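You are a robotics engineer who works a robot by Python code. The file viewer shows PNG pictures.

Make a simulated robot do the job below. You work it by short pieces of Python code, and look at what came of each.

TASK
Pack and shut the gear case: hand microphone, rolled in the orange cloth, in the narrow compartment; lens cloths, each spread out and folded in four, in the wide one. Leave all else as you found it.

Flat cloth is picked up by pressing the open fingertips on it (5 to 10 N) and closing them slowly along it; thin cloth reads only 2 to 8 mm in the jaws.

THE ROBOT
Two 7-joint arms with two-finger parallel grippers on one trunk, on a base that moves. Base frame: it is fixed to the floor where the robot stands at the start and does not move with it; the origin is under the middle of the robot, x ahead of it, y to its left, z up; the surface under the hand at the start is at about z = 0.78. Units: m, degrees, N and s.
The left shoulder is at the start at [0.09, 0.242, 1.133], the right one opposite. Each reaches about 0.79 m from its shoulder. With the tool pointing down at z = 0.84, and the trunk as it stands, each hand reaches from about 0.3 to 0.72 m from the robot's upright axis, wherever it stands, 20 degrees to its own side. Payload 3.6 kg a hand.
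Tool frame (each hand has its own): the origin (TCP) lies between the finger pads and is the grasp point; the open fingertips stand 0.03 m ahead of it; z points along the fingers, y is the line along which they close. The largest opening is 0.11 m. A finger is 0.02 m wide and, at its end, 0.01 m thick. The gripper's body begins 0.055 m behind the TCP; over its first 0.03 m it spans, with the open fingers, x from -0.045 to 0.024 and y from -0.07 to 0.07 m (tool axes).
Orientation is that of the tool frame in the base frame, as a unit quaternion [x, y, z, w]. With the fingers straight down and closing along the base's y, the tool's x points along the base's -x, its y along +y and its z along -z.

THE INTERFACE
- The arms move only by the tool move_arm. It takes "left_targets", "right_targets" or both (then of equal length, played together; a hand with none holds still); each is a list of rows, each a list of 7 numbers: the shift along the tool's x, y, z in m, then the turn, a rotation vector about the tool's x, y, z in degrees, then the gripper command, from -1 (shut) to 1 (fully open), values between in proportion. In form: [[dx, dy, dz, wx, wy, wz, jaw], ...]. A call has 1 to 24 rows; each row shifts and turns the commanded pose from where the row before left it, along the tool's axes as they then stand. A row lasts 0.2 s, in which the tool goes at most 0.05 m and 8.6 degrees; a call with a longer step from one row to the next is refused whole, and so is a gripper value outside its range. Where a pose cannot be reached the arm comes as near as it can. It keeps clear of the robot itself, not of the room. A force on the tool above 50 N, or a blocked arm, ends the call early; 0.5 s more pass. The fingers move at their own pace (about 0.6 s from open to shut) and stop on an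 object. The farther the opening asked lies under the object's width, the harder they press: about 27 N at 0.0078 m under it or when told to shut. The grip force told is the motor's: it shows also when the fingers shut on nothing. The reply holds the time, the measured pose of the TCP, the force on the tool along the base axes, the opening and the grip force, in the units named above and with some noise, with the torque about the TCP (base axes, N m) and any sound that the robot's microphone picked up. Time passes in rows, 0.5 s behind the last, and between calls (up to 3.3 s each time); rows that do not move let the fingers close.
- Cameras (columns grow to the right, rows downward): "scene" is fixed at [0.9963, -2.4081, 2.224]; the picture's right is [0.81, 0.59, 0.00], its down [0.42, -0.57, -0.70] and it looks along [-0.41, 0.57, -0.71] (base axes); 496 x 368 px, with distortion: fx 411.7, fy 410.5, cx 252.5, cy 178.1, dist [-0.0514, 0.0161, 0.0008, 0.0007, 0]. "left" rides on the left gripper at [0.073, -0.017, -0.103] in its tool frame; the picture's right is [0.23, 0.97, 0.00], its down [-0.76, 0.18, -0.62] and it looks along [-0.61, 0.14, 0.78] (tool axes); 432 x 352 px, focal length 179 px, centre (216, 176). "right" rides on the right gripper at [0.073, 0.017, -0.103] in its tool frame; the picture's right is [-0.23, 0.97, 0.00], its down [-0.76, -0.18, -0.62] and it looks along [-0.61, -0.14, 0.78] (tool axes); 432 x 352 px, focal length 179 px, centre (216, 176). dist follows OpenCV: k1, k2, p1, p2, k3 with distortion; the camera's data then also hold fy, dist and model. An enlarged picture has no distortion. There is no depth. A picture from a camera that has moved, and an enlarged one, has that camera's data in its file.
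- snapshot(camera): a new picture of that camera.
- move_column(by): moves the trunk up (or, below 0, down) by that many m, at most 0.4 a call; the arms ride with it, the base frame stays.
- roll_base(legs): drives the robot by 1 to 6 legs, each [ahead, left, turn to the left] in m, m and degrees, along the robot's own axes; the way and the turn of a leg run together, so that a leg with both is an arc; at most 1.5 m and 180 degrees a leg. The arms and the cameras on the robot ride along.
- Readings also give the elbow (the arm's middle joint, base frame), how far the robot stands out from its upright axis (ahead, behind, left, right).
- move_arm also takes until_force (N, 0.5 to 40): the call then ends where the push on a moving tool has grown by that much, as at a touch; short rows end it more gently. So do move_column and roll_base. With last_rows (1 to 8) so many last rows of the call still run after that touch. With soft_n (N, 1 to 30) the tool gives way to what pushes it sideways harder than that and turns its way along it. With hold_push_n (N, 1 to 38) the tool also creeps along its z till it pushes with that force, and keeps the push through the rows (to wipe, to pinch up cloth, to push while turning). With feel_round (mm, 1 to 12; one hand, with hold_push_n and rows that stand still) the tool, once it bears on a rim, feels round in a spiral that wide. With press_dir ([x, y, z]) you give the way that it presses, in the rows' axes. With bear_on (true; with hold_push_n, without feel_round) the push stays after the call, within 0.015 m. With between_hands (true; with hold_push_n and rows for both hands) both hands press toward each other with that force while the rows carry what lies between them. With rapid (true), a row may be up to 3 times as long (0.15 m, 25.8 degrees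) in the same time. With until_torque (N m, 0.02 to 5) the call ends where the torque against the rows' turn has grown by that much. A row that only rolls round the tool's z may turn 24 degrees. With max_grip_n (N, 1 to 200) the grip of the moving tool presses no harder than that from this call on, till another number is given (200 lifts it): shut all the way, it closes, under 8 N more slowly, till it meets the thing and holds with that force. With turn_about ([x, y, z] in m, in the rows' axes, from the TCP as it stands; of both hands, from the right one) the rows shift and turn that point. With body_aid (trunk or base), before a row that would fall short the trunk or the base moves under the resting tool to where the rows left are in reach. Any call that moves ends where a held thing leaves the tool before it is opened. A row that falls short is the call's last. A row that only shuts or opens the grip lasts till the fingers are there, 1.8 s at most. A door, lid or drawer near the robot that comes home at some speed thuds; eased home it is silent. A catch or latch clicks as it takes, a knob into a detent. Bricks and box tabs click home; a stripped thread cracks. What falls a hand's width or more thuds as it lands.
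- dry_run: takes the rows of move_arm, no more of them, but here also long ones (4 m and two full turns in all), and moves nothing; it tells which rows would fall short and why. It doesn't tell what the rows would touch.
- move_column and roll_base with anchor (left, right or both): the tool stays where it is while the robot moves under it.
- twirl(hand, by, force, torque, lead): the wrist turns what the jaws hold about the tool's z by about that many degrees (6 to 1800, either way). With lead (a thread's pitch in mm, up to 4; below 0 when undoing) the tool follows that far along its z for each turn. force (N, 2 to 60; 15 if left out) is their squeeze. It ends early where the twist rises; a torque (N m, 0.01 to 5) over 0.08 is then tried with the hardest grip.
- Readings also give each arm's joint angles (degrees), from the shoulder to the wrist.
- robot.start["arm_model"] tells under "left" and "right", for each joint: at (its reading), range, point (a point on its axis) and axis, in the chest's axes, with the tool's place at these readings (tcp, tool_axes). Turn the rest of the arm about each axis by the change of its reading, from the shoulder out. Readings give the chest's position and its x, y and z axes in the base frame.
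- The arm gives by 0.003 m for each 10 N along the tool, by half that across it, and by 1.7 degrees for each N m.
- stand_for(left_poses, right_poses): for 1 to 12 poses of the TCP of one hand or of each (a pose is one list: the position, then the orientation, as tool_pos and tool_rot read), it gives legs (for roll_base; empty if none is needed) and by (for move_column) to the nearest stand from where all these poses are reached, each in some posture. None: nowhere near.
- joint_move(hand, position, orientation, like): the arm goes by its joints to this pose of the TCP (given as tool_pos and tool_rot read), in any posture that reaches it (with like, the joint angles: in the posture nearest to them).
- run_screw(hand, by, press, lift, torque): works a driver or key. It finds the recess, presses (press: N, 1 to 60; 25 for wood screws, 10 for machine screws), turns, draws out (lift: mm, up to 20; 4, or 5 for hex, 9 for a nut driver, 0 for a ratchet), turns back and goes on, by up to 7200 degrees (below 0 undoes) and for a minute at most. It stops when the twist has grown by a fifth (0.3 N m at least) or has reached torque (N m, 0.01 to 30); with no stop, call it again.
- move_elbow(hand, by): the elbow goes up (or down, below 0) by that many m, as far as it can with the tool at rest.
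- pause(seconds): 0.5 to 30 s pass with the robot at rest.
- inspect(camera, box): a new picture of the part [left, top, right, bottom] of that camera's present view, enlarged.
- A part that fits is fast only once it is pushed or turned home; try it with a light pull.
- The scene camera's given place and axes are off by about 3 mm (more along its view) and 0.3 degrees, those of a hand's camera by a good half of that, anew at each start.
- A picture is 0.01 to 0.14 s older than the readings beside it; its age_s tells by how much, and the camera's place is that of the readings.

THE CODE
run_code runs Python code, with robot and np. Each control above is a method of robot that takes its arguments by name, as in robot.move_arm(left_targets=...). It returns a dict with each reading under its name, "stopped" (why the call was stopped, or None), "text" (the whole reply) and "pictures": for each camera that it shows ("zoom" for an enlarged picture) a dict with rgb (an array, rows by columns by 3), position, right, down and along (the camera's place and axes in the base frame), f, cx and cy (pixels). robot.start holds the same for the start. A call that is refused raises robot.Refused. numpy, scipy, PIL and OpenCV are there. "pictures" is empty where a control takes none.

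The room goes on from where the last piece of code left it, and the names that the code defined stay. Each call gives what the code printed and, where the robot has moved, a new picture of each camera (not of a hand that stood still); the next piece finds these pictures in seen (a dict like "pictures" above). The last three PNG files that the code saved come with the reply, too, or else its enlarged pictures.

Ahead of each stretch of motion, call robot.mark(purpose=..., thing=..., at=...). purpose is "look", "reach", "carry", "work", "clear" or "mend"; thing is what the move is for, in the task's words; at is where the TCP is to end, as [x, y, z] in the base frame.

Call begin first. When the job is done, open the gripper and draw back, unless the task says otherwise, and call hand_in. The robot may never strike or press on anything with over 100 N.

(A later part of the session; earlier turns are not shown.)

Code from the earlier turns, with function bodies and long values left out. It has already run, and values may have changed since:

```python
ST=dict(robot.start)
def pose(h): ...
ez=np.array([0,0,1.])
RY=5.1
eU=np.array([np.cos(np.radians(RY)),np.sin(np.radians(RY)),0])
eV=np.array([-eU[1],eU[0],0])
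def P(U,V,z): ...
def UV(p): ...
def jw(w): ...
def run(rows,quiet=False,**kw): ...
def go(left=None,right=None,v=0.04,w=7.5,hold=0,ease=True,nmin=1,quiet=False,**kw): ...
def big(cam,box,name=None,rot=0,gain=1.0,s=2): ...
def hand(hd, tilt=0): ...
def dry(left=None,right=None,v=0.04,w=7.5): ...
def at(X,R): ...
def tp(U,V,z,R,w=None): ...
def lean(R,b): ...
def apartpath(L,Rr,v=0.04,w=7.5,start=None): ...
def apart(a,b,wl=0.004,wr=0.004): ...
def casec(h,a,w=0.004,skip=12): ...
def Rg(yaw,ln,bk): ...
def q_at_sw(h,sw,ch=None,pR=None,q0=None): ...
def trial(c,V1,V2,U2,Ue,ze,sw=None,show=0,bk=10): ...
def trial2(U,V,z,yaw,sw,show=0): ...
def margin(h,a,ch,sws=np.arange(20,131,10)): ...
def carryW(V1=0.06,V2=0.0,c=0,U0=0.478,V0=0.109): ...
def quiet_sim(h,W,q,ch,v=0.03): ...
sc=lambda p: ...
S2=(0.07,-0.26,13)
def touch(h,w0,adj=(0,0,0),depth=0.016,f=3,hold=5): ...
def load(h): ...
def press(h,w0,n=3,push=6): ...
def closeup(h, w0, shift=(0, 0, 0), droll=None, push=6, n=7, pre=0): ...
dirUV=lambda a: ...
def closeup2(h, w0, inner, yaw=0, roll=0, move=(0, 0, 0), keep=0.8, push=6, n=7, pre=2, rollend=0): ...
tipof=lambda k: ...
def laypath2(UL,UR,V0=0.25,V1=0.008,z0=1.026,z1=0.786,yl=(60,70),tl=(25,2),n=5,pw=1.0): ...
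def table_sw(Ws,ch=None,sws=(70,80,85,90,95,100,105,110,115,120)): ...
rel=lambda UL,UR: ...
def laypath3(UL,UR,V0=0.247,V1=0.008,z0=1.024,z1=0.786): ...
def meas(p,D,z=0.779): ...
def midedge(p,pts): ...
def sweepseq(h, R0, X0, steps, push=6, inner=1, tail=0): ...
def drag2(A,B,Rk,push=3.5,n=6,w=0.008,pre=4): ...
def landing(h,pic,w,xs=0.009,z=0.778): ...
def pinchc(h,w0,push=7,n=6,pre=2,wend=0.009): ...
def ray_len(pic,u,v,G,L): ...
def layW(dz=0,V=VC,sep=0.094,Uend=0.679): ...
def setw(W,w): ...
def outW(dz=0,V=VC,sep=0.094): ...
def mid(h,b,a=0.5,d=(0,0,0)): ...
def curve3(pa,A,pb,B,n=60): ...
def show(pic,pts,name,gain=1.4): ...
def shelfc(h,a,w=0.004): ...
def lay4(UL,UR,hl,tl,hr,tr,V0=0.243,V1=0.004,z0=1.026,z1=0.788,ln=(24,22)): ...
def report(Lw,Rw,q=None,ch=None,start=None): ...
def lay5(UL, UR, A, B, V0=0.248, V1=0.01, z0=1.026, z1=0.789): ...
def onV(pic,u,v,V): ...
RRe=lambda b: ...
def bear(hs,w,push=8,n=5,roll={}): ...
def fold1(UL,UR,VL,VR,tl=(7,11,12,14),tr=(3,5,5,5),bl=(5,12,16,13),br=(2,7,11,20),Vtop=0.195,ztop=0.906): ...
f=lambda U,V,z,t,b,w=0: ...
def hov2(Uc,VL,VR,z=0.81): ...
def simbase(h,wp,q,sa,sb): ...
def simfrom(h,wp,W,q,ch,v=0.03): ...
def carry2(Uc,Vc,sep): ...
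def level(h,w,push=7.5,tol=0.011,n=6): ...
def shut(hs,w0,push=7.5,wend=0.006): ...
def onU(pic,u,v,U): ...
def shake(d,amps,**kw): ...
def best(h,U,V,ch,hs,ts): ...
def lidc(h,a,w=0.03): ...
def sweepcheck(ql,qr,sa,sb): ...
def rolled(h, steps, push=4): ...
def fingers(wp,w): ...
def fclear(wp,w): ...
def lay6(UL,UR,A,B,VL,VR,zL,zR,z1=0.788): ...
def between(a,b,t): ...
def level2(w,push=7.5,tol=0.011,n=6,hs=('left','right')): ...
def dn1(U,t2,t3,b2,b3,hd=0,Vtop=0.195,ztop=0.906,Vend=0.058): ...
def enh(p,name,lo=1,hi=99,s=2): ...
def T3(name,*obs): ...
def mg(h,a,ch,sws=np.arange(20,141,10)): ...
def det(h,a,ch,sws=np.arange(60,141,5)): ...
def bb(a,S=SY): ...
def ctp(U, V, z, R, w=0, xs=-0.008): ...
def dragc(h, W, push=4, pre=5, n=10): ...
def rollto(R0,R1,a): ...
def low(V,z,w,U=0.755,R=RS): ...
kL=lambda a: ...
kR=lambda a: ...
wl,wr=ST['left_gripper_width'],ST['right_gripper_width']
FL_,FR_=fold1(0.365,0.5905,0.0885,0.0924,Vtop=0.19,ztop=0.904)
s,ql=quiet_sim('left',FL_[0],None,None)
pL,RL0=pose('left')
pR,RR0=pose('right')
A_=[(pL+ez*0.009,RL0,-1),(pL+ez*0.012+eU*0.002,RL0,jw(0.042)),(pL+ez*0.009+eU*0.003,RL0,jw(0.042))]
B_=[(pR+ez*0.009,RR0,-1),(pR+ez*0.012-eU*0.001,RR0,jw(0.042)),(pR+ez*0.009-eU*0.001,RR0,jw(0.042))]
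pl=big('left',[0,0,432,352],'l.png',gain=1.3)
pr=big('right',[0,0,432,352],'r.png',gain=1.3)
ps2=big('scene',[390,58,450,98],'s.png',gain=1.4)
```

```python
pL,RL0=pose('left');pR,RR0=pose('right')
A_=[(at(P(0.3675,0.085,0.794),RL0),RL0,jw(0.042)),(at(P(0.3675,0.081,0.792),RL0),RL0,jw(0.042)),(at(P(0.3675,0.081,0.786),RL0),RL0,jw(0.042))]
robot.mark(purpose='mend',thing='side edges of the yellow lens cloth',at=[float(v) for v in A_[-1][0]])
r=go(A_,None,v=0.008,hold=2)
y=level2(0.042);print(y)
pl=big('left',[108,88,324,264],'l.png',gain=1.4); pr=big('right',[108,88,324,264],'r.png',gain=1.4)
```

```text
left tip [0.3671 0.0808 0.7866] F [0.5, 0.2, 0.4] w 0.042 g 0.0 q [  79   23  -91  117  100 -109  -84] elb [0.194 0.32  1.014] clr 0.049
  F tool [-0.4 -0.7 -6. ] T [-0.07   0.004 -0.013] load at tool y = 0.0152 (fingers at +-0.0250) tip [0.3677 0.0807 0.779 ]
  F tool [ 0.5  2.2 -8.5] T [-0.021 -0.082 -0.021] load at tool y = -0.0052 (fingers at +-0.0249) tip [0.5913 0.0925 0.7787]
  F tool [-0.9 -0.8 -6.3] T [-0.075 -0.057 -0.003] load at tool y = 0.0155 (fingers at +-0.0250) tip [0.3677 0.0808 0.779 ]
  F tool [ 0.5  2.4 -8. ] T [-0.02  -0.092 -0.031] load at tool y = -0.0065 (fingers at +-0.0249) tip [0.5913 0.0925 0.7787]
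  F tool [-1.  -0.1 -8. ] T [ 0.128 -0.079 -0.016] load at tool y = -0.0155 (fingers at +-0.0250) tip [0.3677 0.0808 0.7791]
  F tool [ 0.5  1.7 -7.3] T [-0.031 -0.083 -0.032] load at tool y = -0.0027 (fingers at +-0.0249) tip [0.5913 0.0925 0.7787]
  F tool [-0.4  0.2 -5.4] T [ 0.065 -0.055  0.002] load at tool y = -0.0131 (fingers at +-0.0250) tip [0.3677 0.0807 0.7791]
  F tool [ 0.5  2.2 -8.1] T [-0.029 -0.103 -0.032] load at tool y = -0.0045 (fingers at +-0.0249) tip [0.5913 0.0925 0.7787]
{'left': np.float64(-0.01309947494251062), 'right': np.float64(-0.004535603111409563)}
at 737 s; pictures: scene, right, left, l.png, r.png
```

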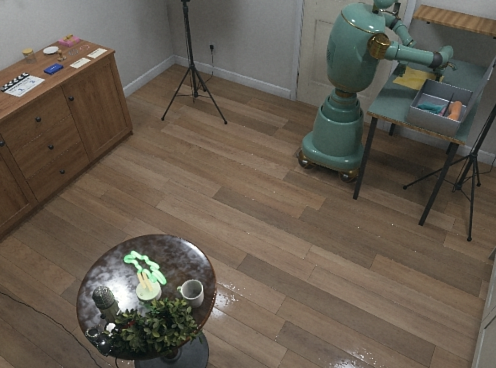

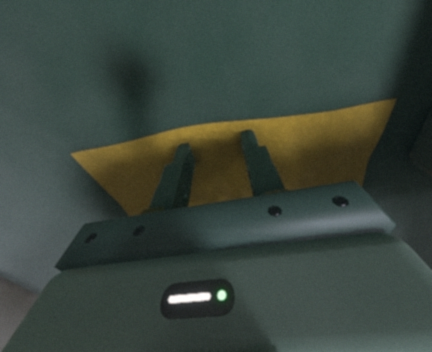

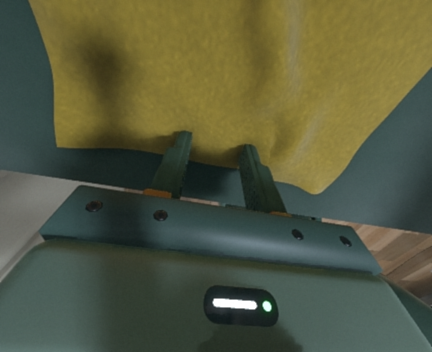

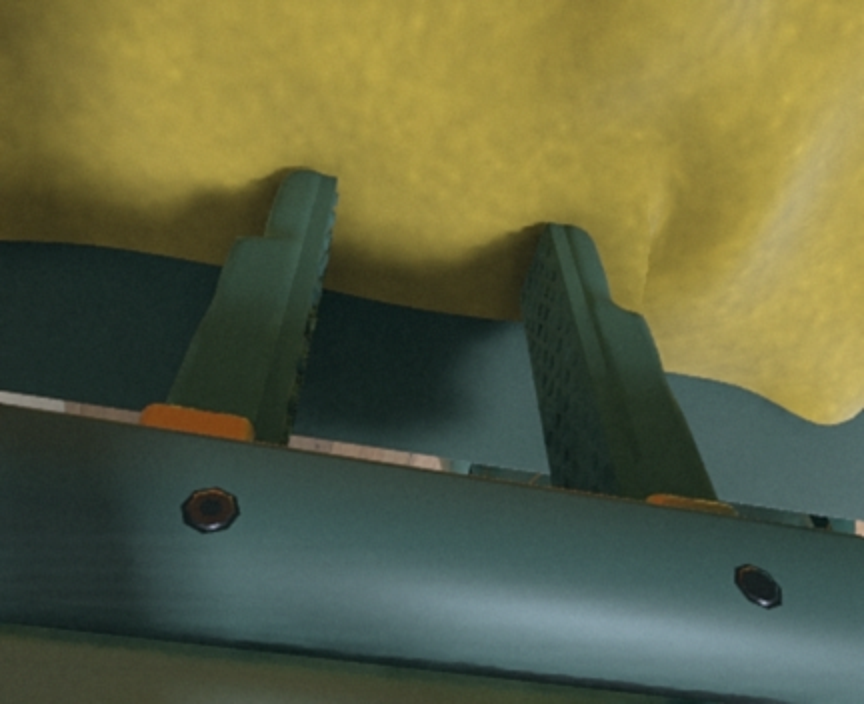

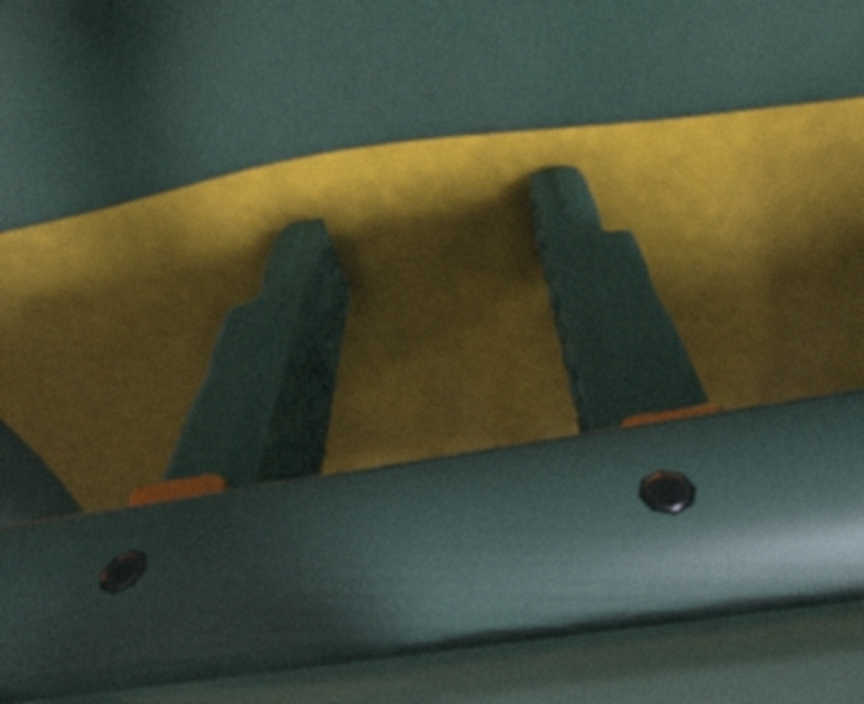

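```python
def shut2(w0,push,moves,wend=0.006,n=7):
    rows={}
    for h,d in moves.items():
        dl=pose(h)[1].inv().apply(d[0]*eU+d[1]*eV)/3
        rows[h]=[[*(map(float,dl) if k<3 else (0,0,0)),0,0,0,jw(w)] for k,w in enumerate(np.r_[w0,np.linspace(w0-0.004,wend,n)])]+[[0,0,0,0,0,0,-1]]
    R=pose(next(iter(moves)))[1]
    return run(rows,hold_push_n=push,press_dir=[float(x) for x in R.inv().apply([0,0,-1])])
robot.mark(purpose='work',thing='fold the yellow lens cloth in half',at=[float(v) for v in P(0.37,0.19,0.935)])
r=shut2(0.042,9.5,{'left':(0.003,0),'right':(-0.003,0)})
pl=big('left',[0,0,432,352],'l.png',gain=1.3); pr=big('right',[0,0,432,352],'r.png',gain=1.3); ps2=big('scene',[390,58,450,98],'s.png',gain=1.4)
```

```text
left tip [0.3707 0.0804 0.779 ] F [-1.1, 0.7, 8.6] w 0.0022 g 25.7 q [  78   22  -91  115   99 -108  -86] elb [0.194 0.317 1.009] clr 0.053
  right tip [0.5885 0.0916 0.7787] F [0.0, -1.9, 9.0] w 0.002 g 27.3 q [  92   14 -100   71 -125   91   65] elb [ 0.56  -0.186  1.073]
at 745 s; pictures: scene, right, left, l.png, r.png, s.png
```

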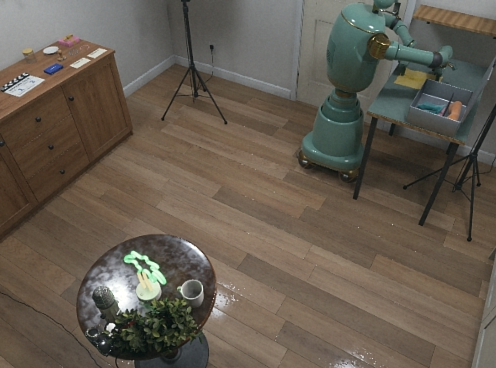

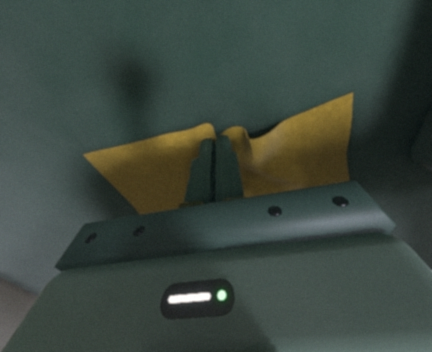

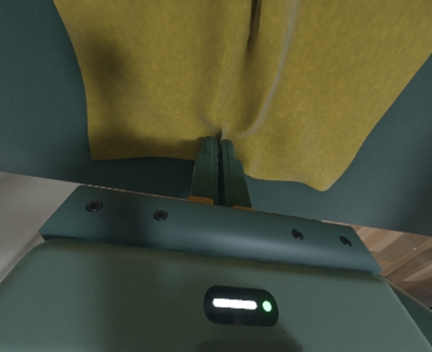

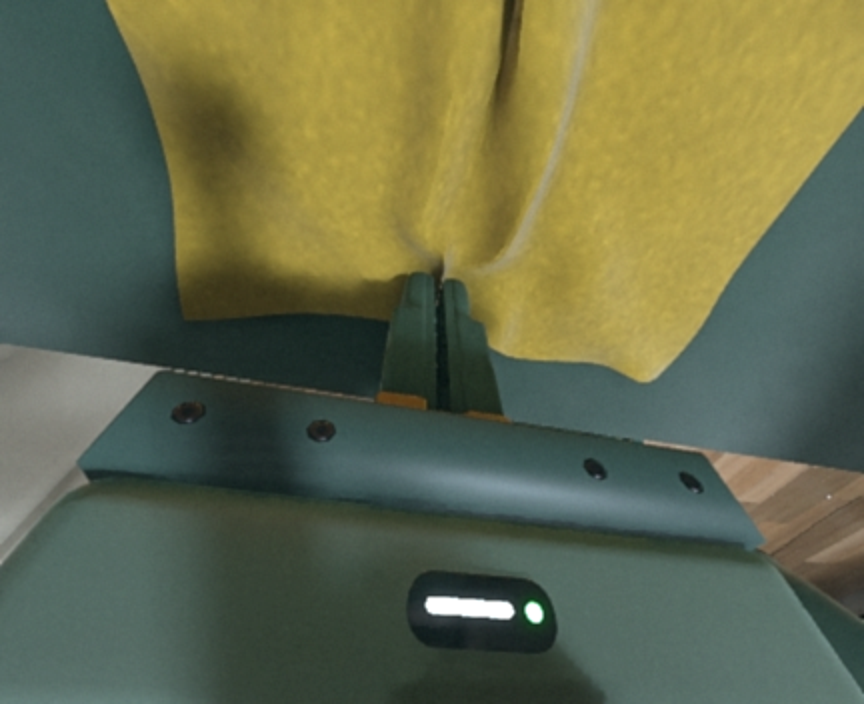

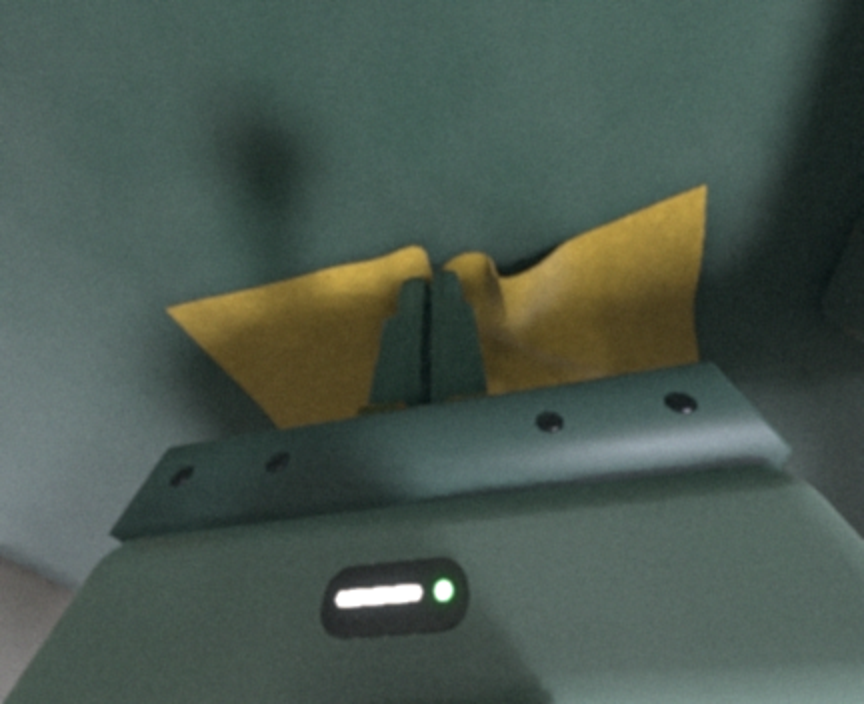

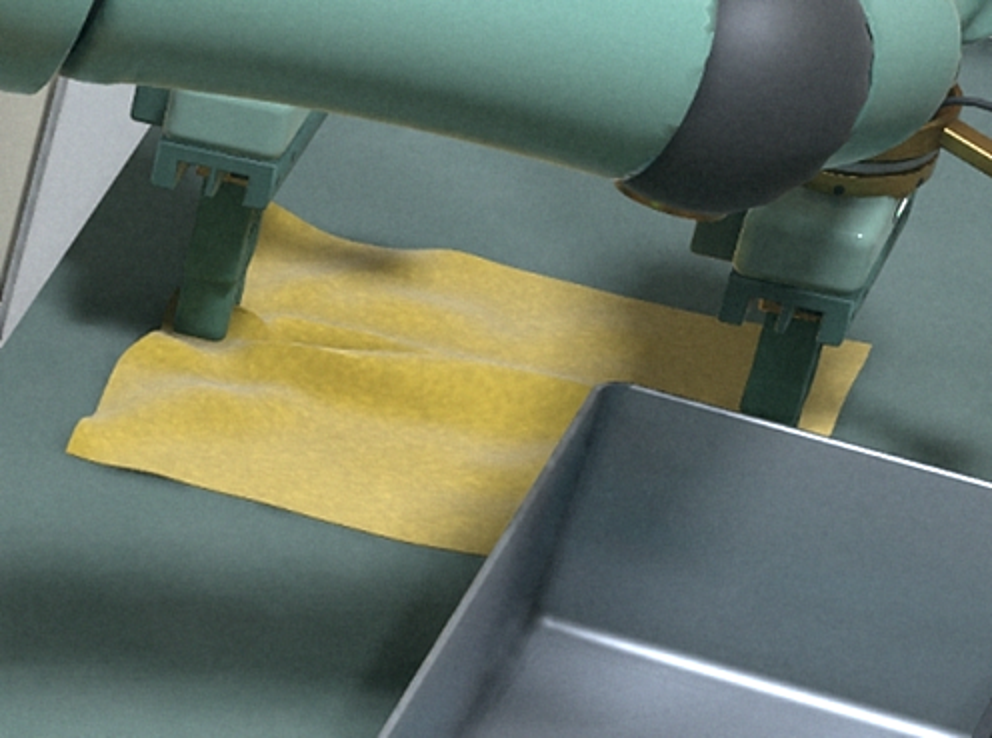

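```python
FL_,FR_=fold1(0.3685,0.590,0.0804,0.0916,Vtop=0.19,ztop=0.905)
s,ql=quiet_sim('left',FL_[0],None,None);ok=dry(FL_[0],FR_[0]);print(s,ok)
if ok and float(s.split()[3])>=18: r=go(FL_[0],FR_[0],v=0.015,hold=2)
pl=big('left',[0,0,432,352],'l.png',gain=1.3); pr=big('right',[0,0,432,352],'r.png',gain=1.3); ps2=big('scene',[390,42,460,92],'s.png',gain=1.4)
```

```text
left min clearance 26 mm max err 0.000 end swivel 107 True
  left tip [0.3684 0.1914 0.901 ] F [0.6, 0.1, -0.6] w 0.0022 g 25.3 q [  98   35  -91  129  108 -120  -81] elb [0.156 0.37  1.114] clr 0.028
  right tip [0.5899 0.1908 0.9003] F [-0.3, 0.3, -0.3] w 0.002 g 27.1 q [ 101    5  -92   61 -122   92   64] elb [ 0.54  -0.139  1.127]
at 749 s; pictures: scene, right, left, l.png, r.png, s.png
```

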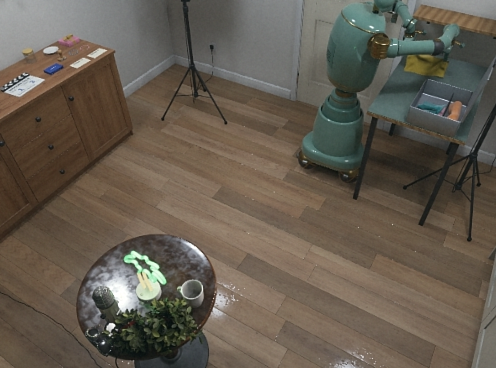

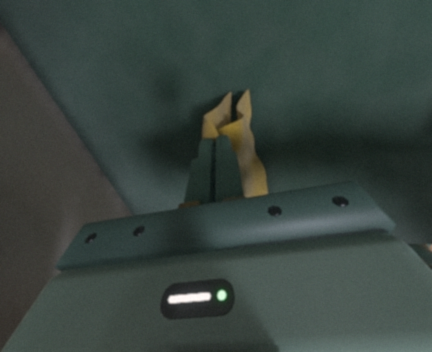

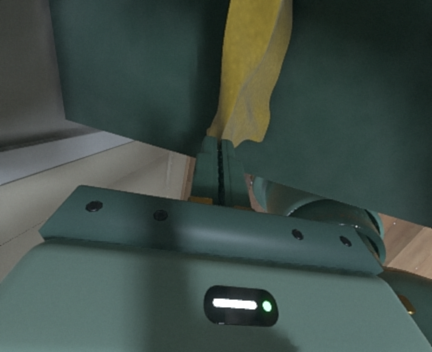

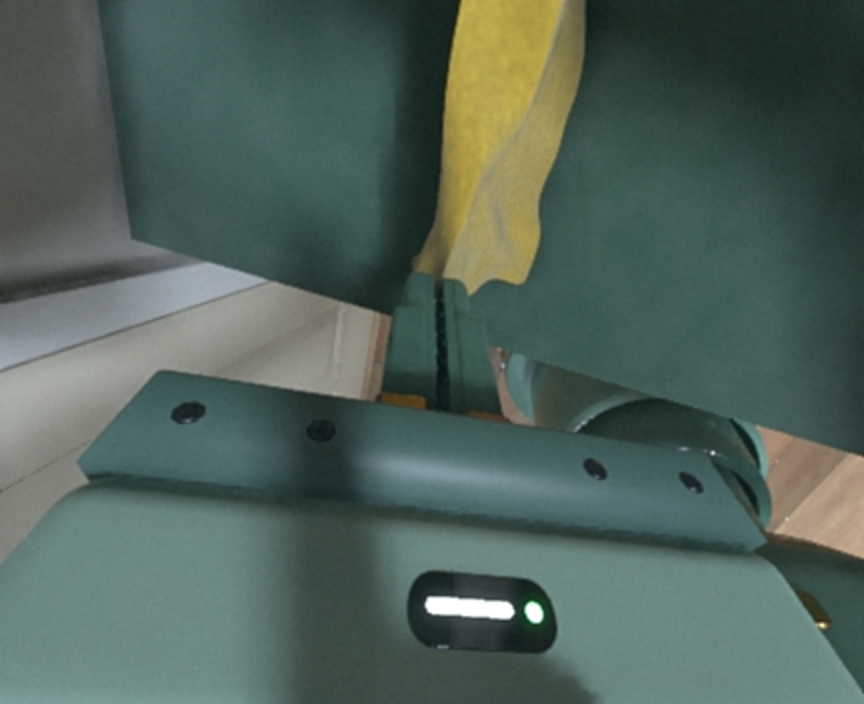

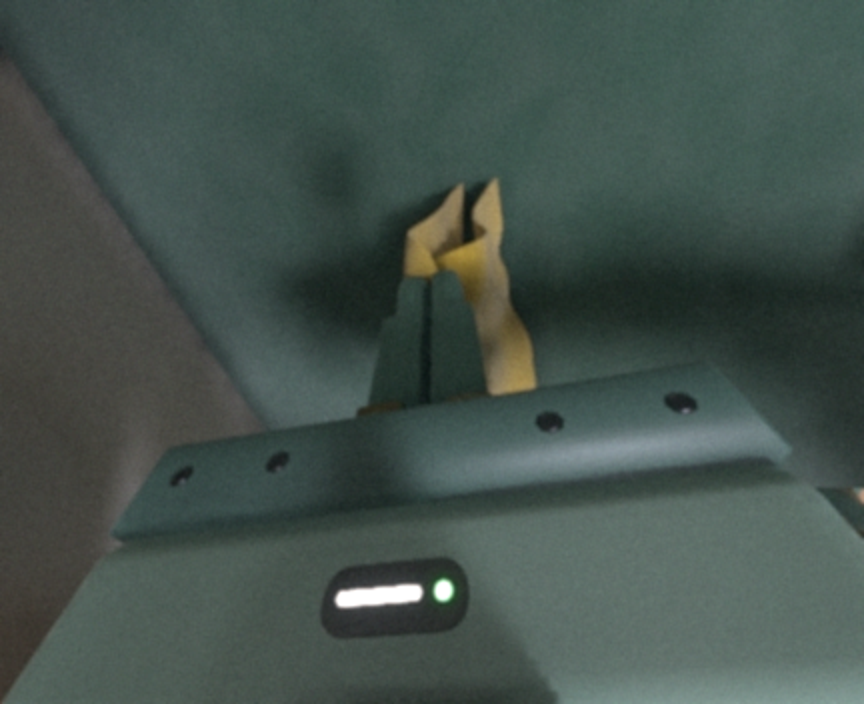

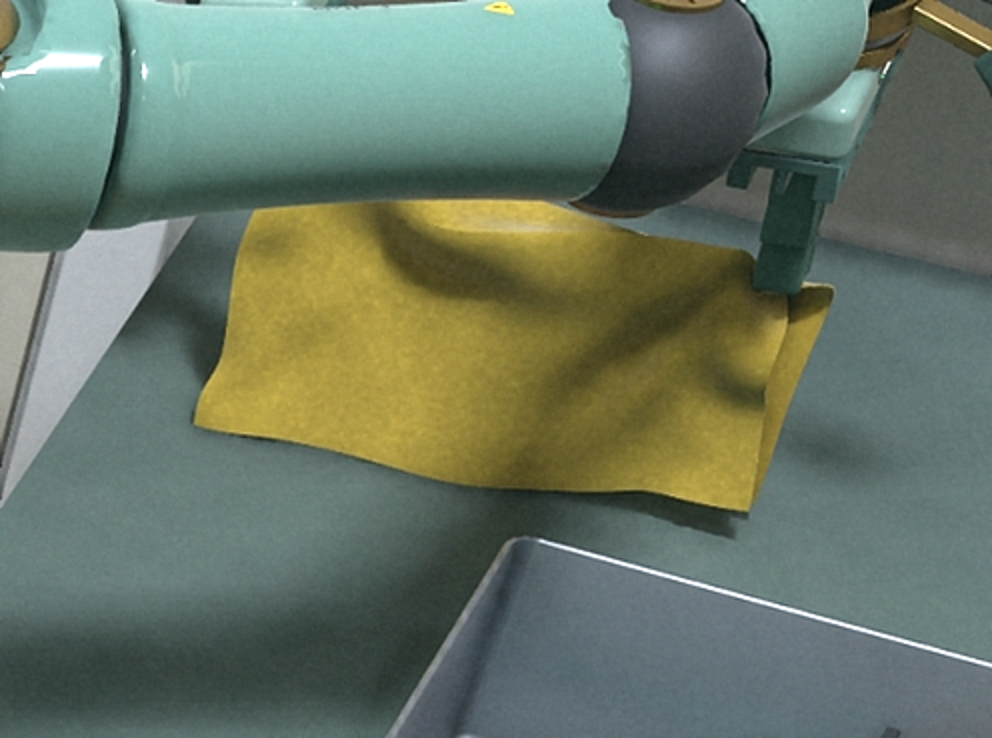

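```python
a=T3('FL',(pl,527,283),(ps2,194,424));T3('FR',(pr,497,178),(ps2,749,514))
meas(ps2,{'hem1':(330,450),'hem2':(470,486),'hem3':(650,492)})
pl2=big('left',[170,90,290,180],'l2.png',gain=1.6)
print(np.linalg.norm(a-UV(tipof(pose('left')))))
for z in(0.779,0.79,0.80): meas(pr,{'BR':(461,183,z)})
```

```text
FL [0.359 0.145 0.779] [0.0002, 0.0002]
FR [0.612 0.168 0.793] [0.0005, 0.0005]
  hem1 [0.423 0.153 0.779];  hem2 [0.49  0.153 0.779];  hem3 [0.566 0.191 0.779];
0.13106594435153657
  BR [0.611 0.192 0.779];
  BR [0.612 0.19  0.79 ];
  BR [0.614 0.189 0.8  ];
at 749 s; pictures: l2.png
```

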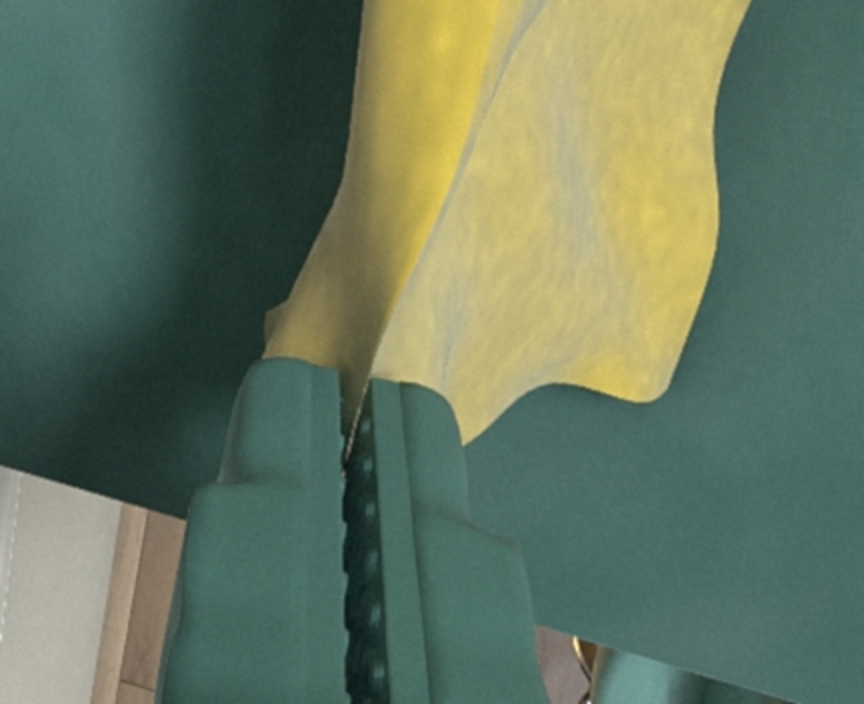

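```python
A_=[f(0.3672,0.193,0.919,12,16)];B_=[f(0.591,0.193,0.910,5,11)]
s,_=quiet_sim('left',A_,None,None);print(s,shelfc('left',A_[0]))
r=go(A_,B_,v=0.008,hold=3)
pl=big('left',[0,0,432,352],'l.png',gain=1.3); pr=big('right',[0,0,432,352],'r.png',gain=1.3); ps2=big('scene',[390,42,460,92],'s.png',gain=1.4)
```

```text
left min clearance 32 mm max err 0.000 end swivel 108 0.08316275121612407
  left tip [0.3672 0.1929 0.919 ] F [0.8, 0.2, -0.1] w 0.0022 g 25.4 q [ 101   36  -90  130  112 -120  -81] elb [0.155 0.371 1.129] clr 0.033
  right tip [0.5909 0.1929 0.9096] F [-0.4, 0.2, -0.2] w 0.002 g 26.9 q [ 102    4  -92   60 -121   92   63] elb [ 0.539 -0.137  1.132]
at 752 s; pictures: scene, right, left, l.png, r.png, s.png
```

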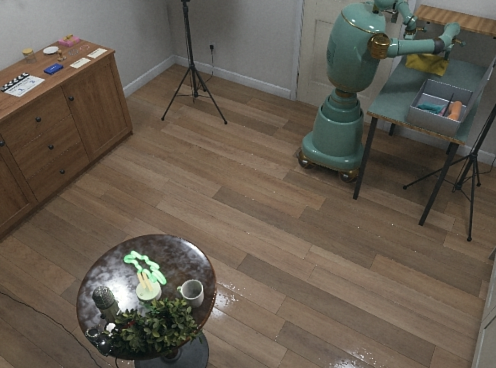

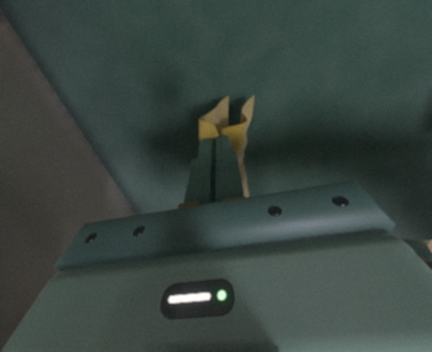

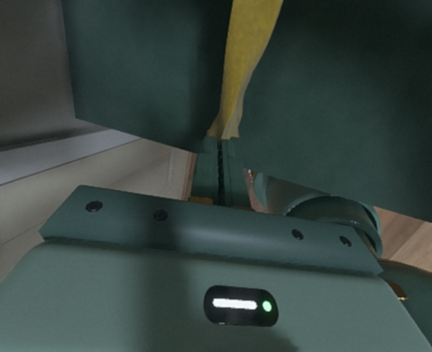

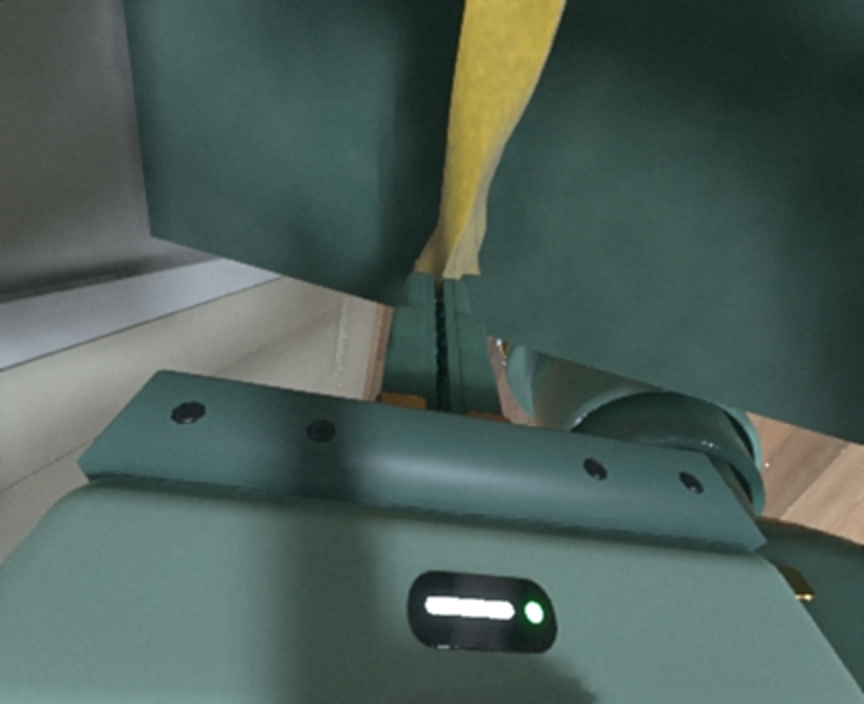

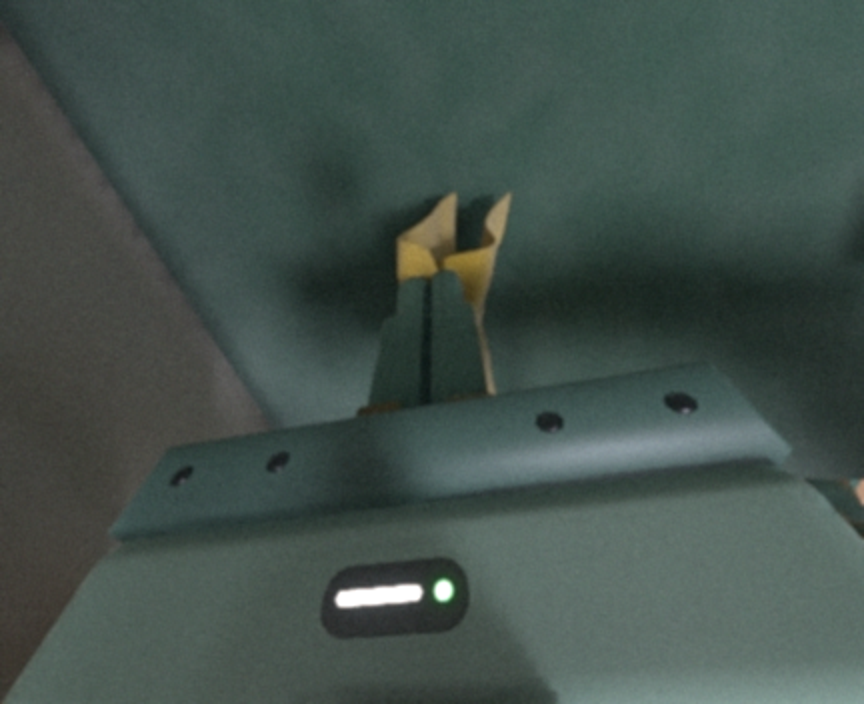

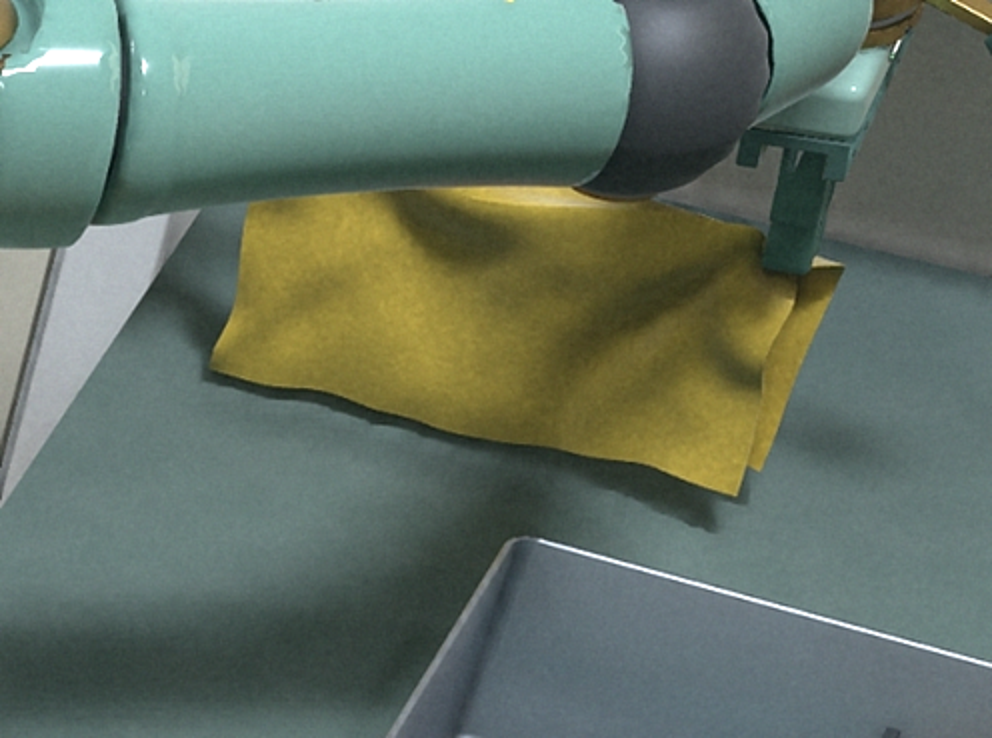

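```python
al=(0.2,0.55,0.85,1)
WL=[f(0.3675,V,z,12+5*a,16-9*a) for V,z,a in zip((0.163,0.122,0.084,0.050),(0.911,0.868,0.826,0.792),al)]
WR=[f(0.5905,V,z,5,11+9*a) for V,z,a in zip((0.163,0.122,0.085,0.054),(0.894,0.853,0.817,0.792),al)]
s,_=quiet_sim('left',WL,None,None);ok=dry(WL,WR);print(s,ok,casec('right',WR[-1]))
robot.mark(purpose='work',thing='fold the yellow lens cloth in half',at=[float(v) for v in WL[-1][0]])
if ok and float(s.split()[3])>=18: r=go(WL,WR,v=0.014)
pl=big('left',[0,0,432,352],'l.png',gain=1.3); pr=big('right',[0,0,432,352],'r.png',gain=1.3); ps2=big('scene',[390,58,450,98],'s.png',gain=1.4)
```

```text
left min clearance 30 mm max err 0.000 end swivel 106 True 0.03259976637990312
  left tip [0.3678 0.0498 0.7918] F [0.2, 0.1, 2.0] w 0.0022 g 25.6 q [  79   17  -99  126   84 -115  -66] elb [0.216 0.299 1.011] clr 0.055
  right tip [0.5895 0.0541 0.7922] F [0.2, 0.5, 0.2] w 0.002 g 27.2 q [  85   36  -92   99 -134   73   82] elb [ 0.583 -0.304  1.052]
at 755 s; pictures: scene, right, left, l.png, r.png, s.png
```

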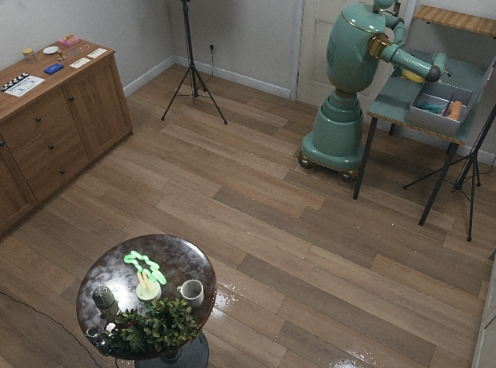

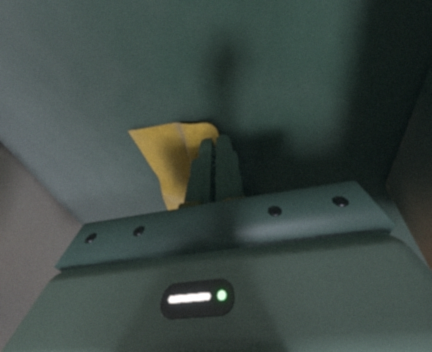

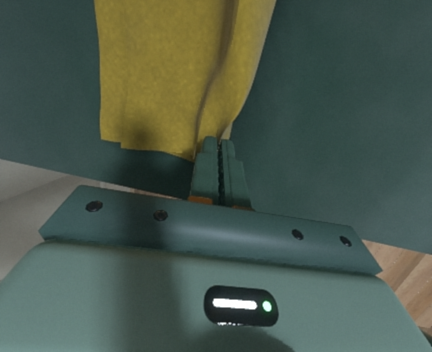

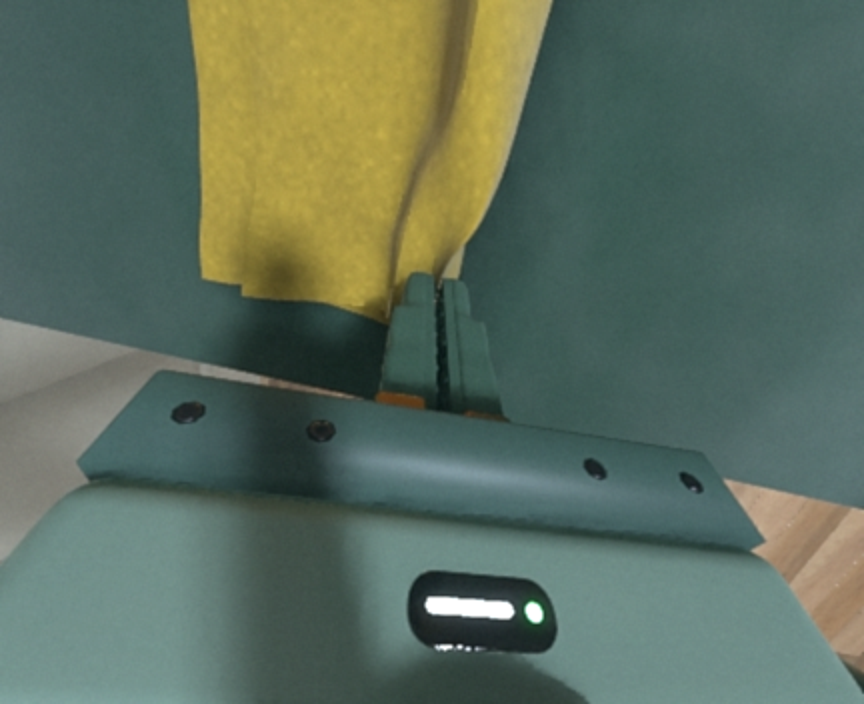

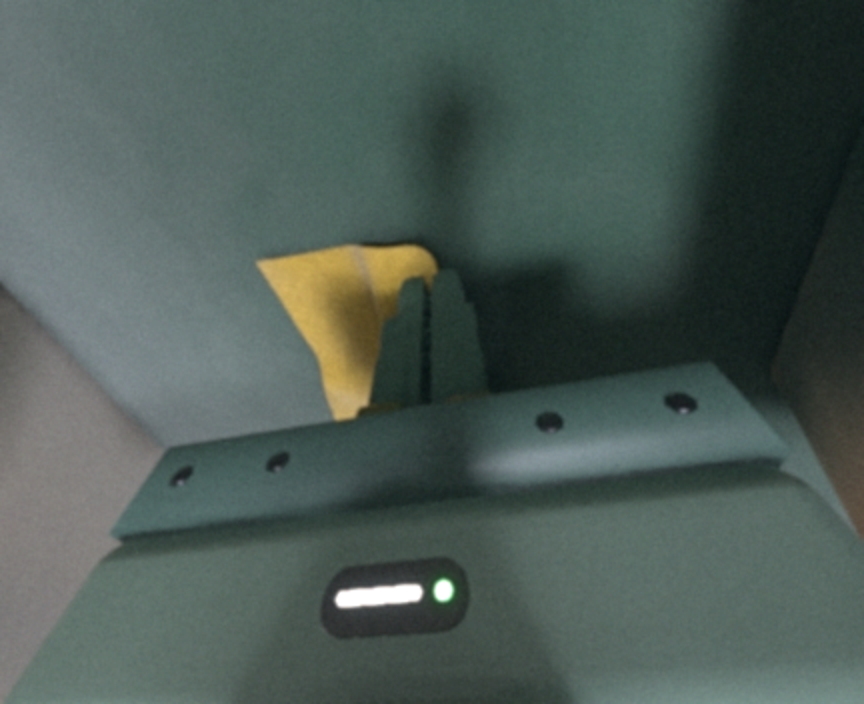

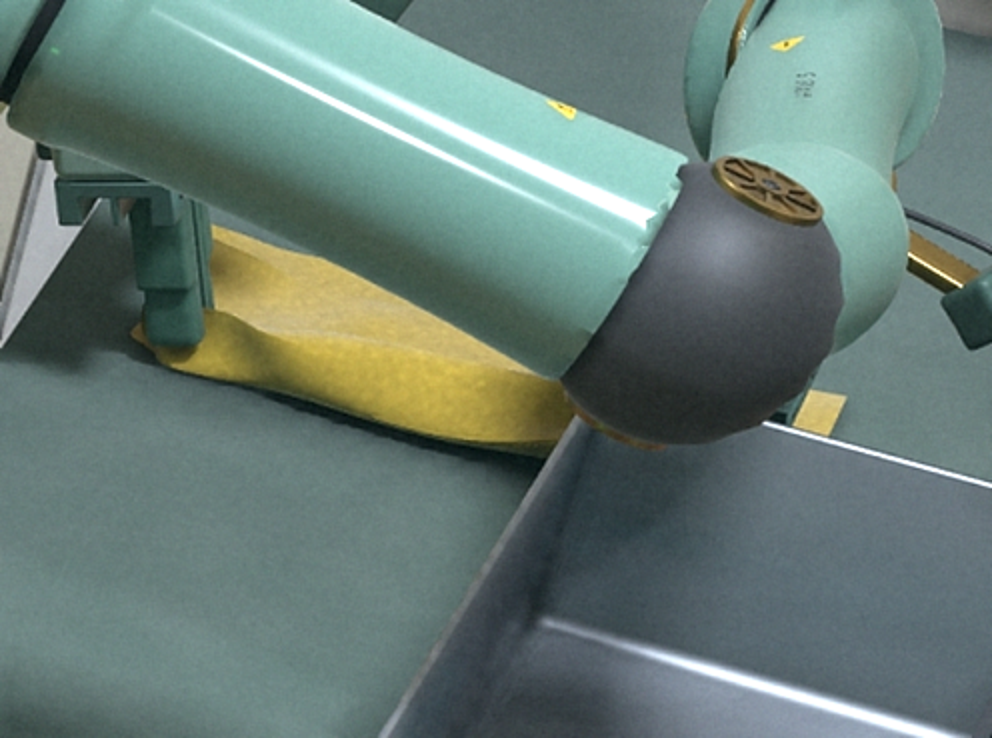

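```python
pl2=big('left',[70,0,240,170],'l.png',gain=1.5); enh(pl2,'le.png'); pr2=big('right',[110,105,240,215],'r.png',gain=1.5)
meas(pl,{'lowL':(202,278),'topL':(241,296,0.781),'low1':(200,130),'low2':(188,0),'top1':(255,175,0.781),'side':(385,322,0.785),'spine1':(490,200,0.79),'spine2':(552,0,0.79),'wave':(440,150,0.80)})
meas(pr,{'BR':(256,262,0.781),'b1':(315,357,0.78),'b2':(335,420),'side':(355,244,0.795)})
```

```text
lowL [0.346 0.157 0.779];  topL [0.343 0.138 0.781];  low1 [0.408 0.158 0.779];  low2 [0.45  0.162 0.779];  top1 [0.396 0.133 0.781];  side [0.348 0.068 0.785];  spine1 [0.408 0.036 0.79 ];  spine2 [0.47  0.033 0.79 ];  wave [0.419 0.058 0.8  ];
  BR [0.609 0.158 0.781];  b1 [0.545 0.152 0.78 ];  b2 [0.485 0.165 0.779];  side [0.616 0.081 0.795];
at 755 s; pictures: l.png, le.png, r.png
```

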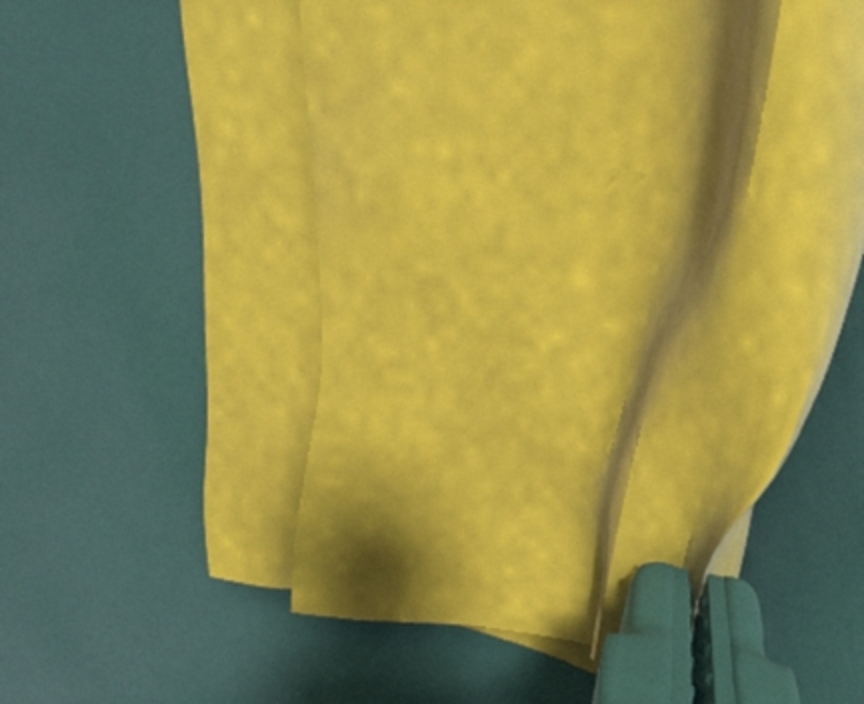

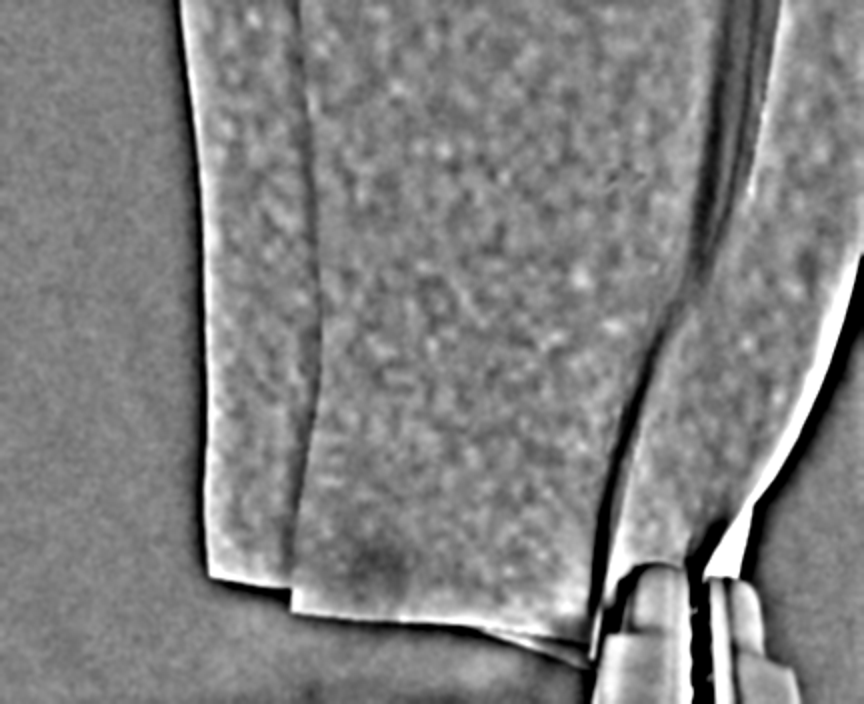

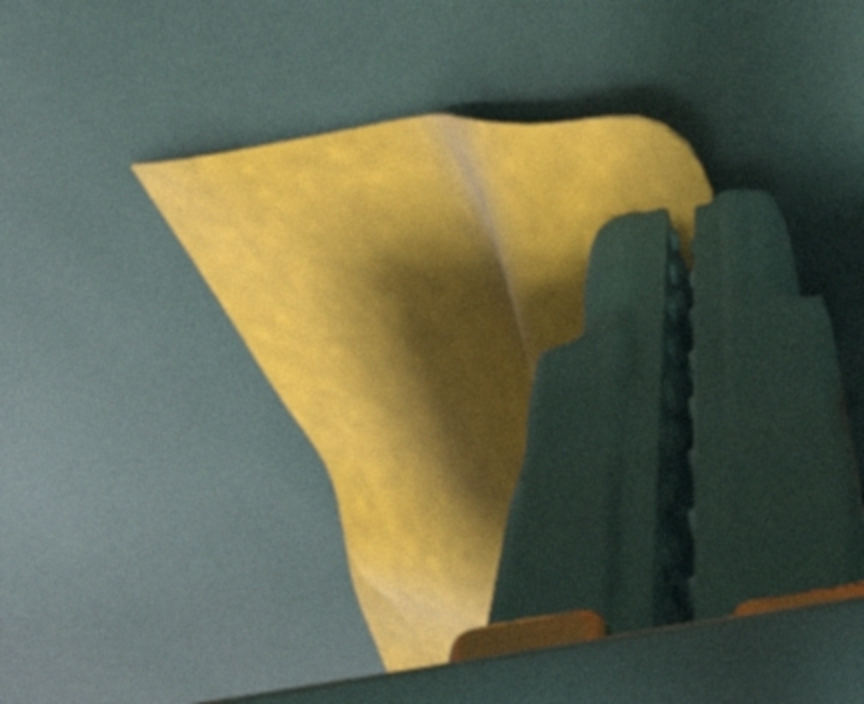

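```python
A_=[f(0.3678,0.046,0.791,16,6,0.012),f(0.3678,0.028,0.792,14,2,0.016)]
B_=[f(0.5895,0.050,0.791,5,17,0.012),f(0.5895,0.032,0.792,5,8,0.016)]
ML=tp(0.39,0.07,0.828,Rg(40,-14,10),0.036); MR=tp(0.565,0.04,0.838,hand(48,16),0.036)
A2=[tp(0.370,0.03,0.812,lean(hand(8,13),-5),0.022),ML];B2=[tp(0.586,0.03,0.815,lean(hand(8,7),2),0.022),MR]
s,ql=quiet_sim('left',A_+A2,None,None);ok=dry(A_+A2,B_+B2);print(s,ok);apartpath(A_+A2,B_+B2);report(A_+A2,B_+B2)
x,y,hd=ST['robot x, y, heading']; cur=(*UV([x,y,0])[:2],hd-RY);q2,m,e=simbase('left',ML,ql,cur,S2);print(m)
if ok and float(s.split()[3])>=22 and m>0.022:
    robot.mark(purpose='clear',thing='halved yellow lens cloth',at=[float(v) for v in A_[-1][0]])
    r=go(A_,B_,v=0.007,quiet=True)
    robot.mark(purpose='reach',thing='middle of the halved yellow lens cloth',at=[float(v) for v in ML[0]])
    r=go(A2,B2,v=0.02)
    pl=big('left',[0,0,432,352],'l.png',gain=1.3); pr=big('right',[0,0,432,352],'r.png',gain=1.3); ps2=big('scene',[390,58,450,98],'s.png',gain=1.4)
```

```text
left min clearance 43 mm max err 0.000 end swivel 91 True
apart [0.085 0.081 0.072 0.064 0.069 0.067 0.077 0.065 0.057 0.059]
shelf L [235 238 225 210 198 185 170 155 140 132]
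shelf R [271 259 244 235 239 242 243 235 229 227]
apart [85 81 72 64 69 67 77 65 57 59]
case R 0.03
0.042716772084971585
  left tip [0.3899 0.0702 0.8284] F [0.7, -0.1, -0.1] w 0.035 g 0.0 q [ 76  30 -81 120  98 -96 -58] elb [0.162 0.34  1.012] clr 0.043
  right tip [0.5655 0.0401 0.8381] F [-0.1, 0.5, 0.0] w 0.0356 g 0.0 q [ 101   32 -105  108 -134   82   43] elb [ 0.591 -0.277  1.122]
at 759 s; pictures: scene, right, left, l.png, r.png, s.png
```

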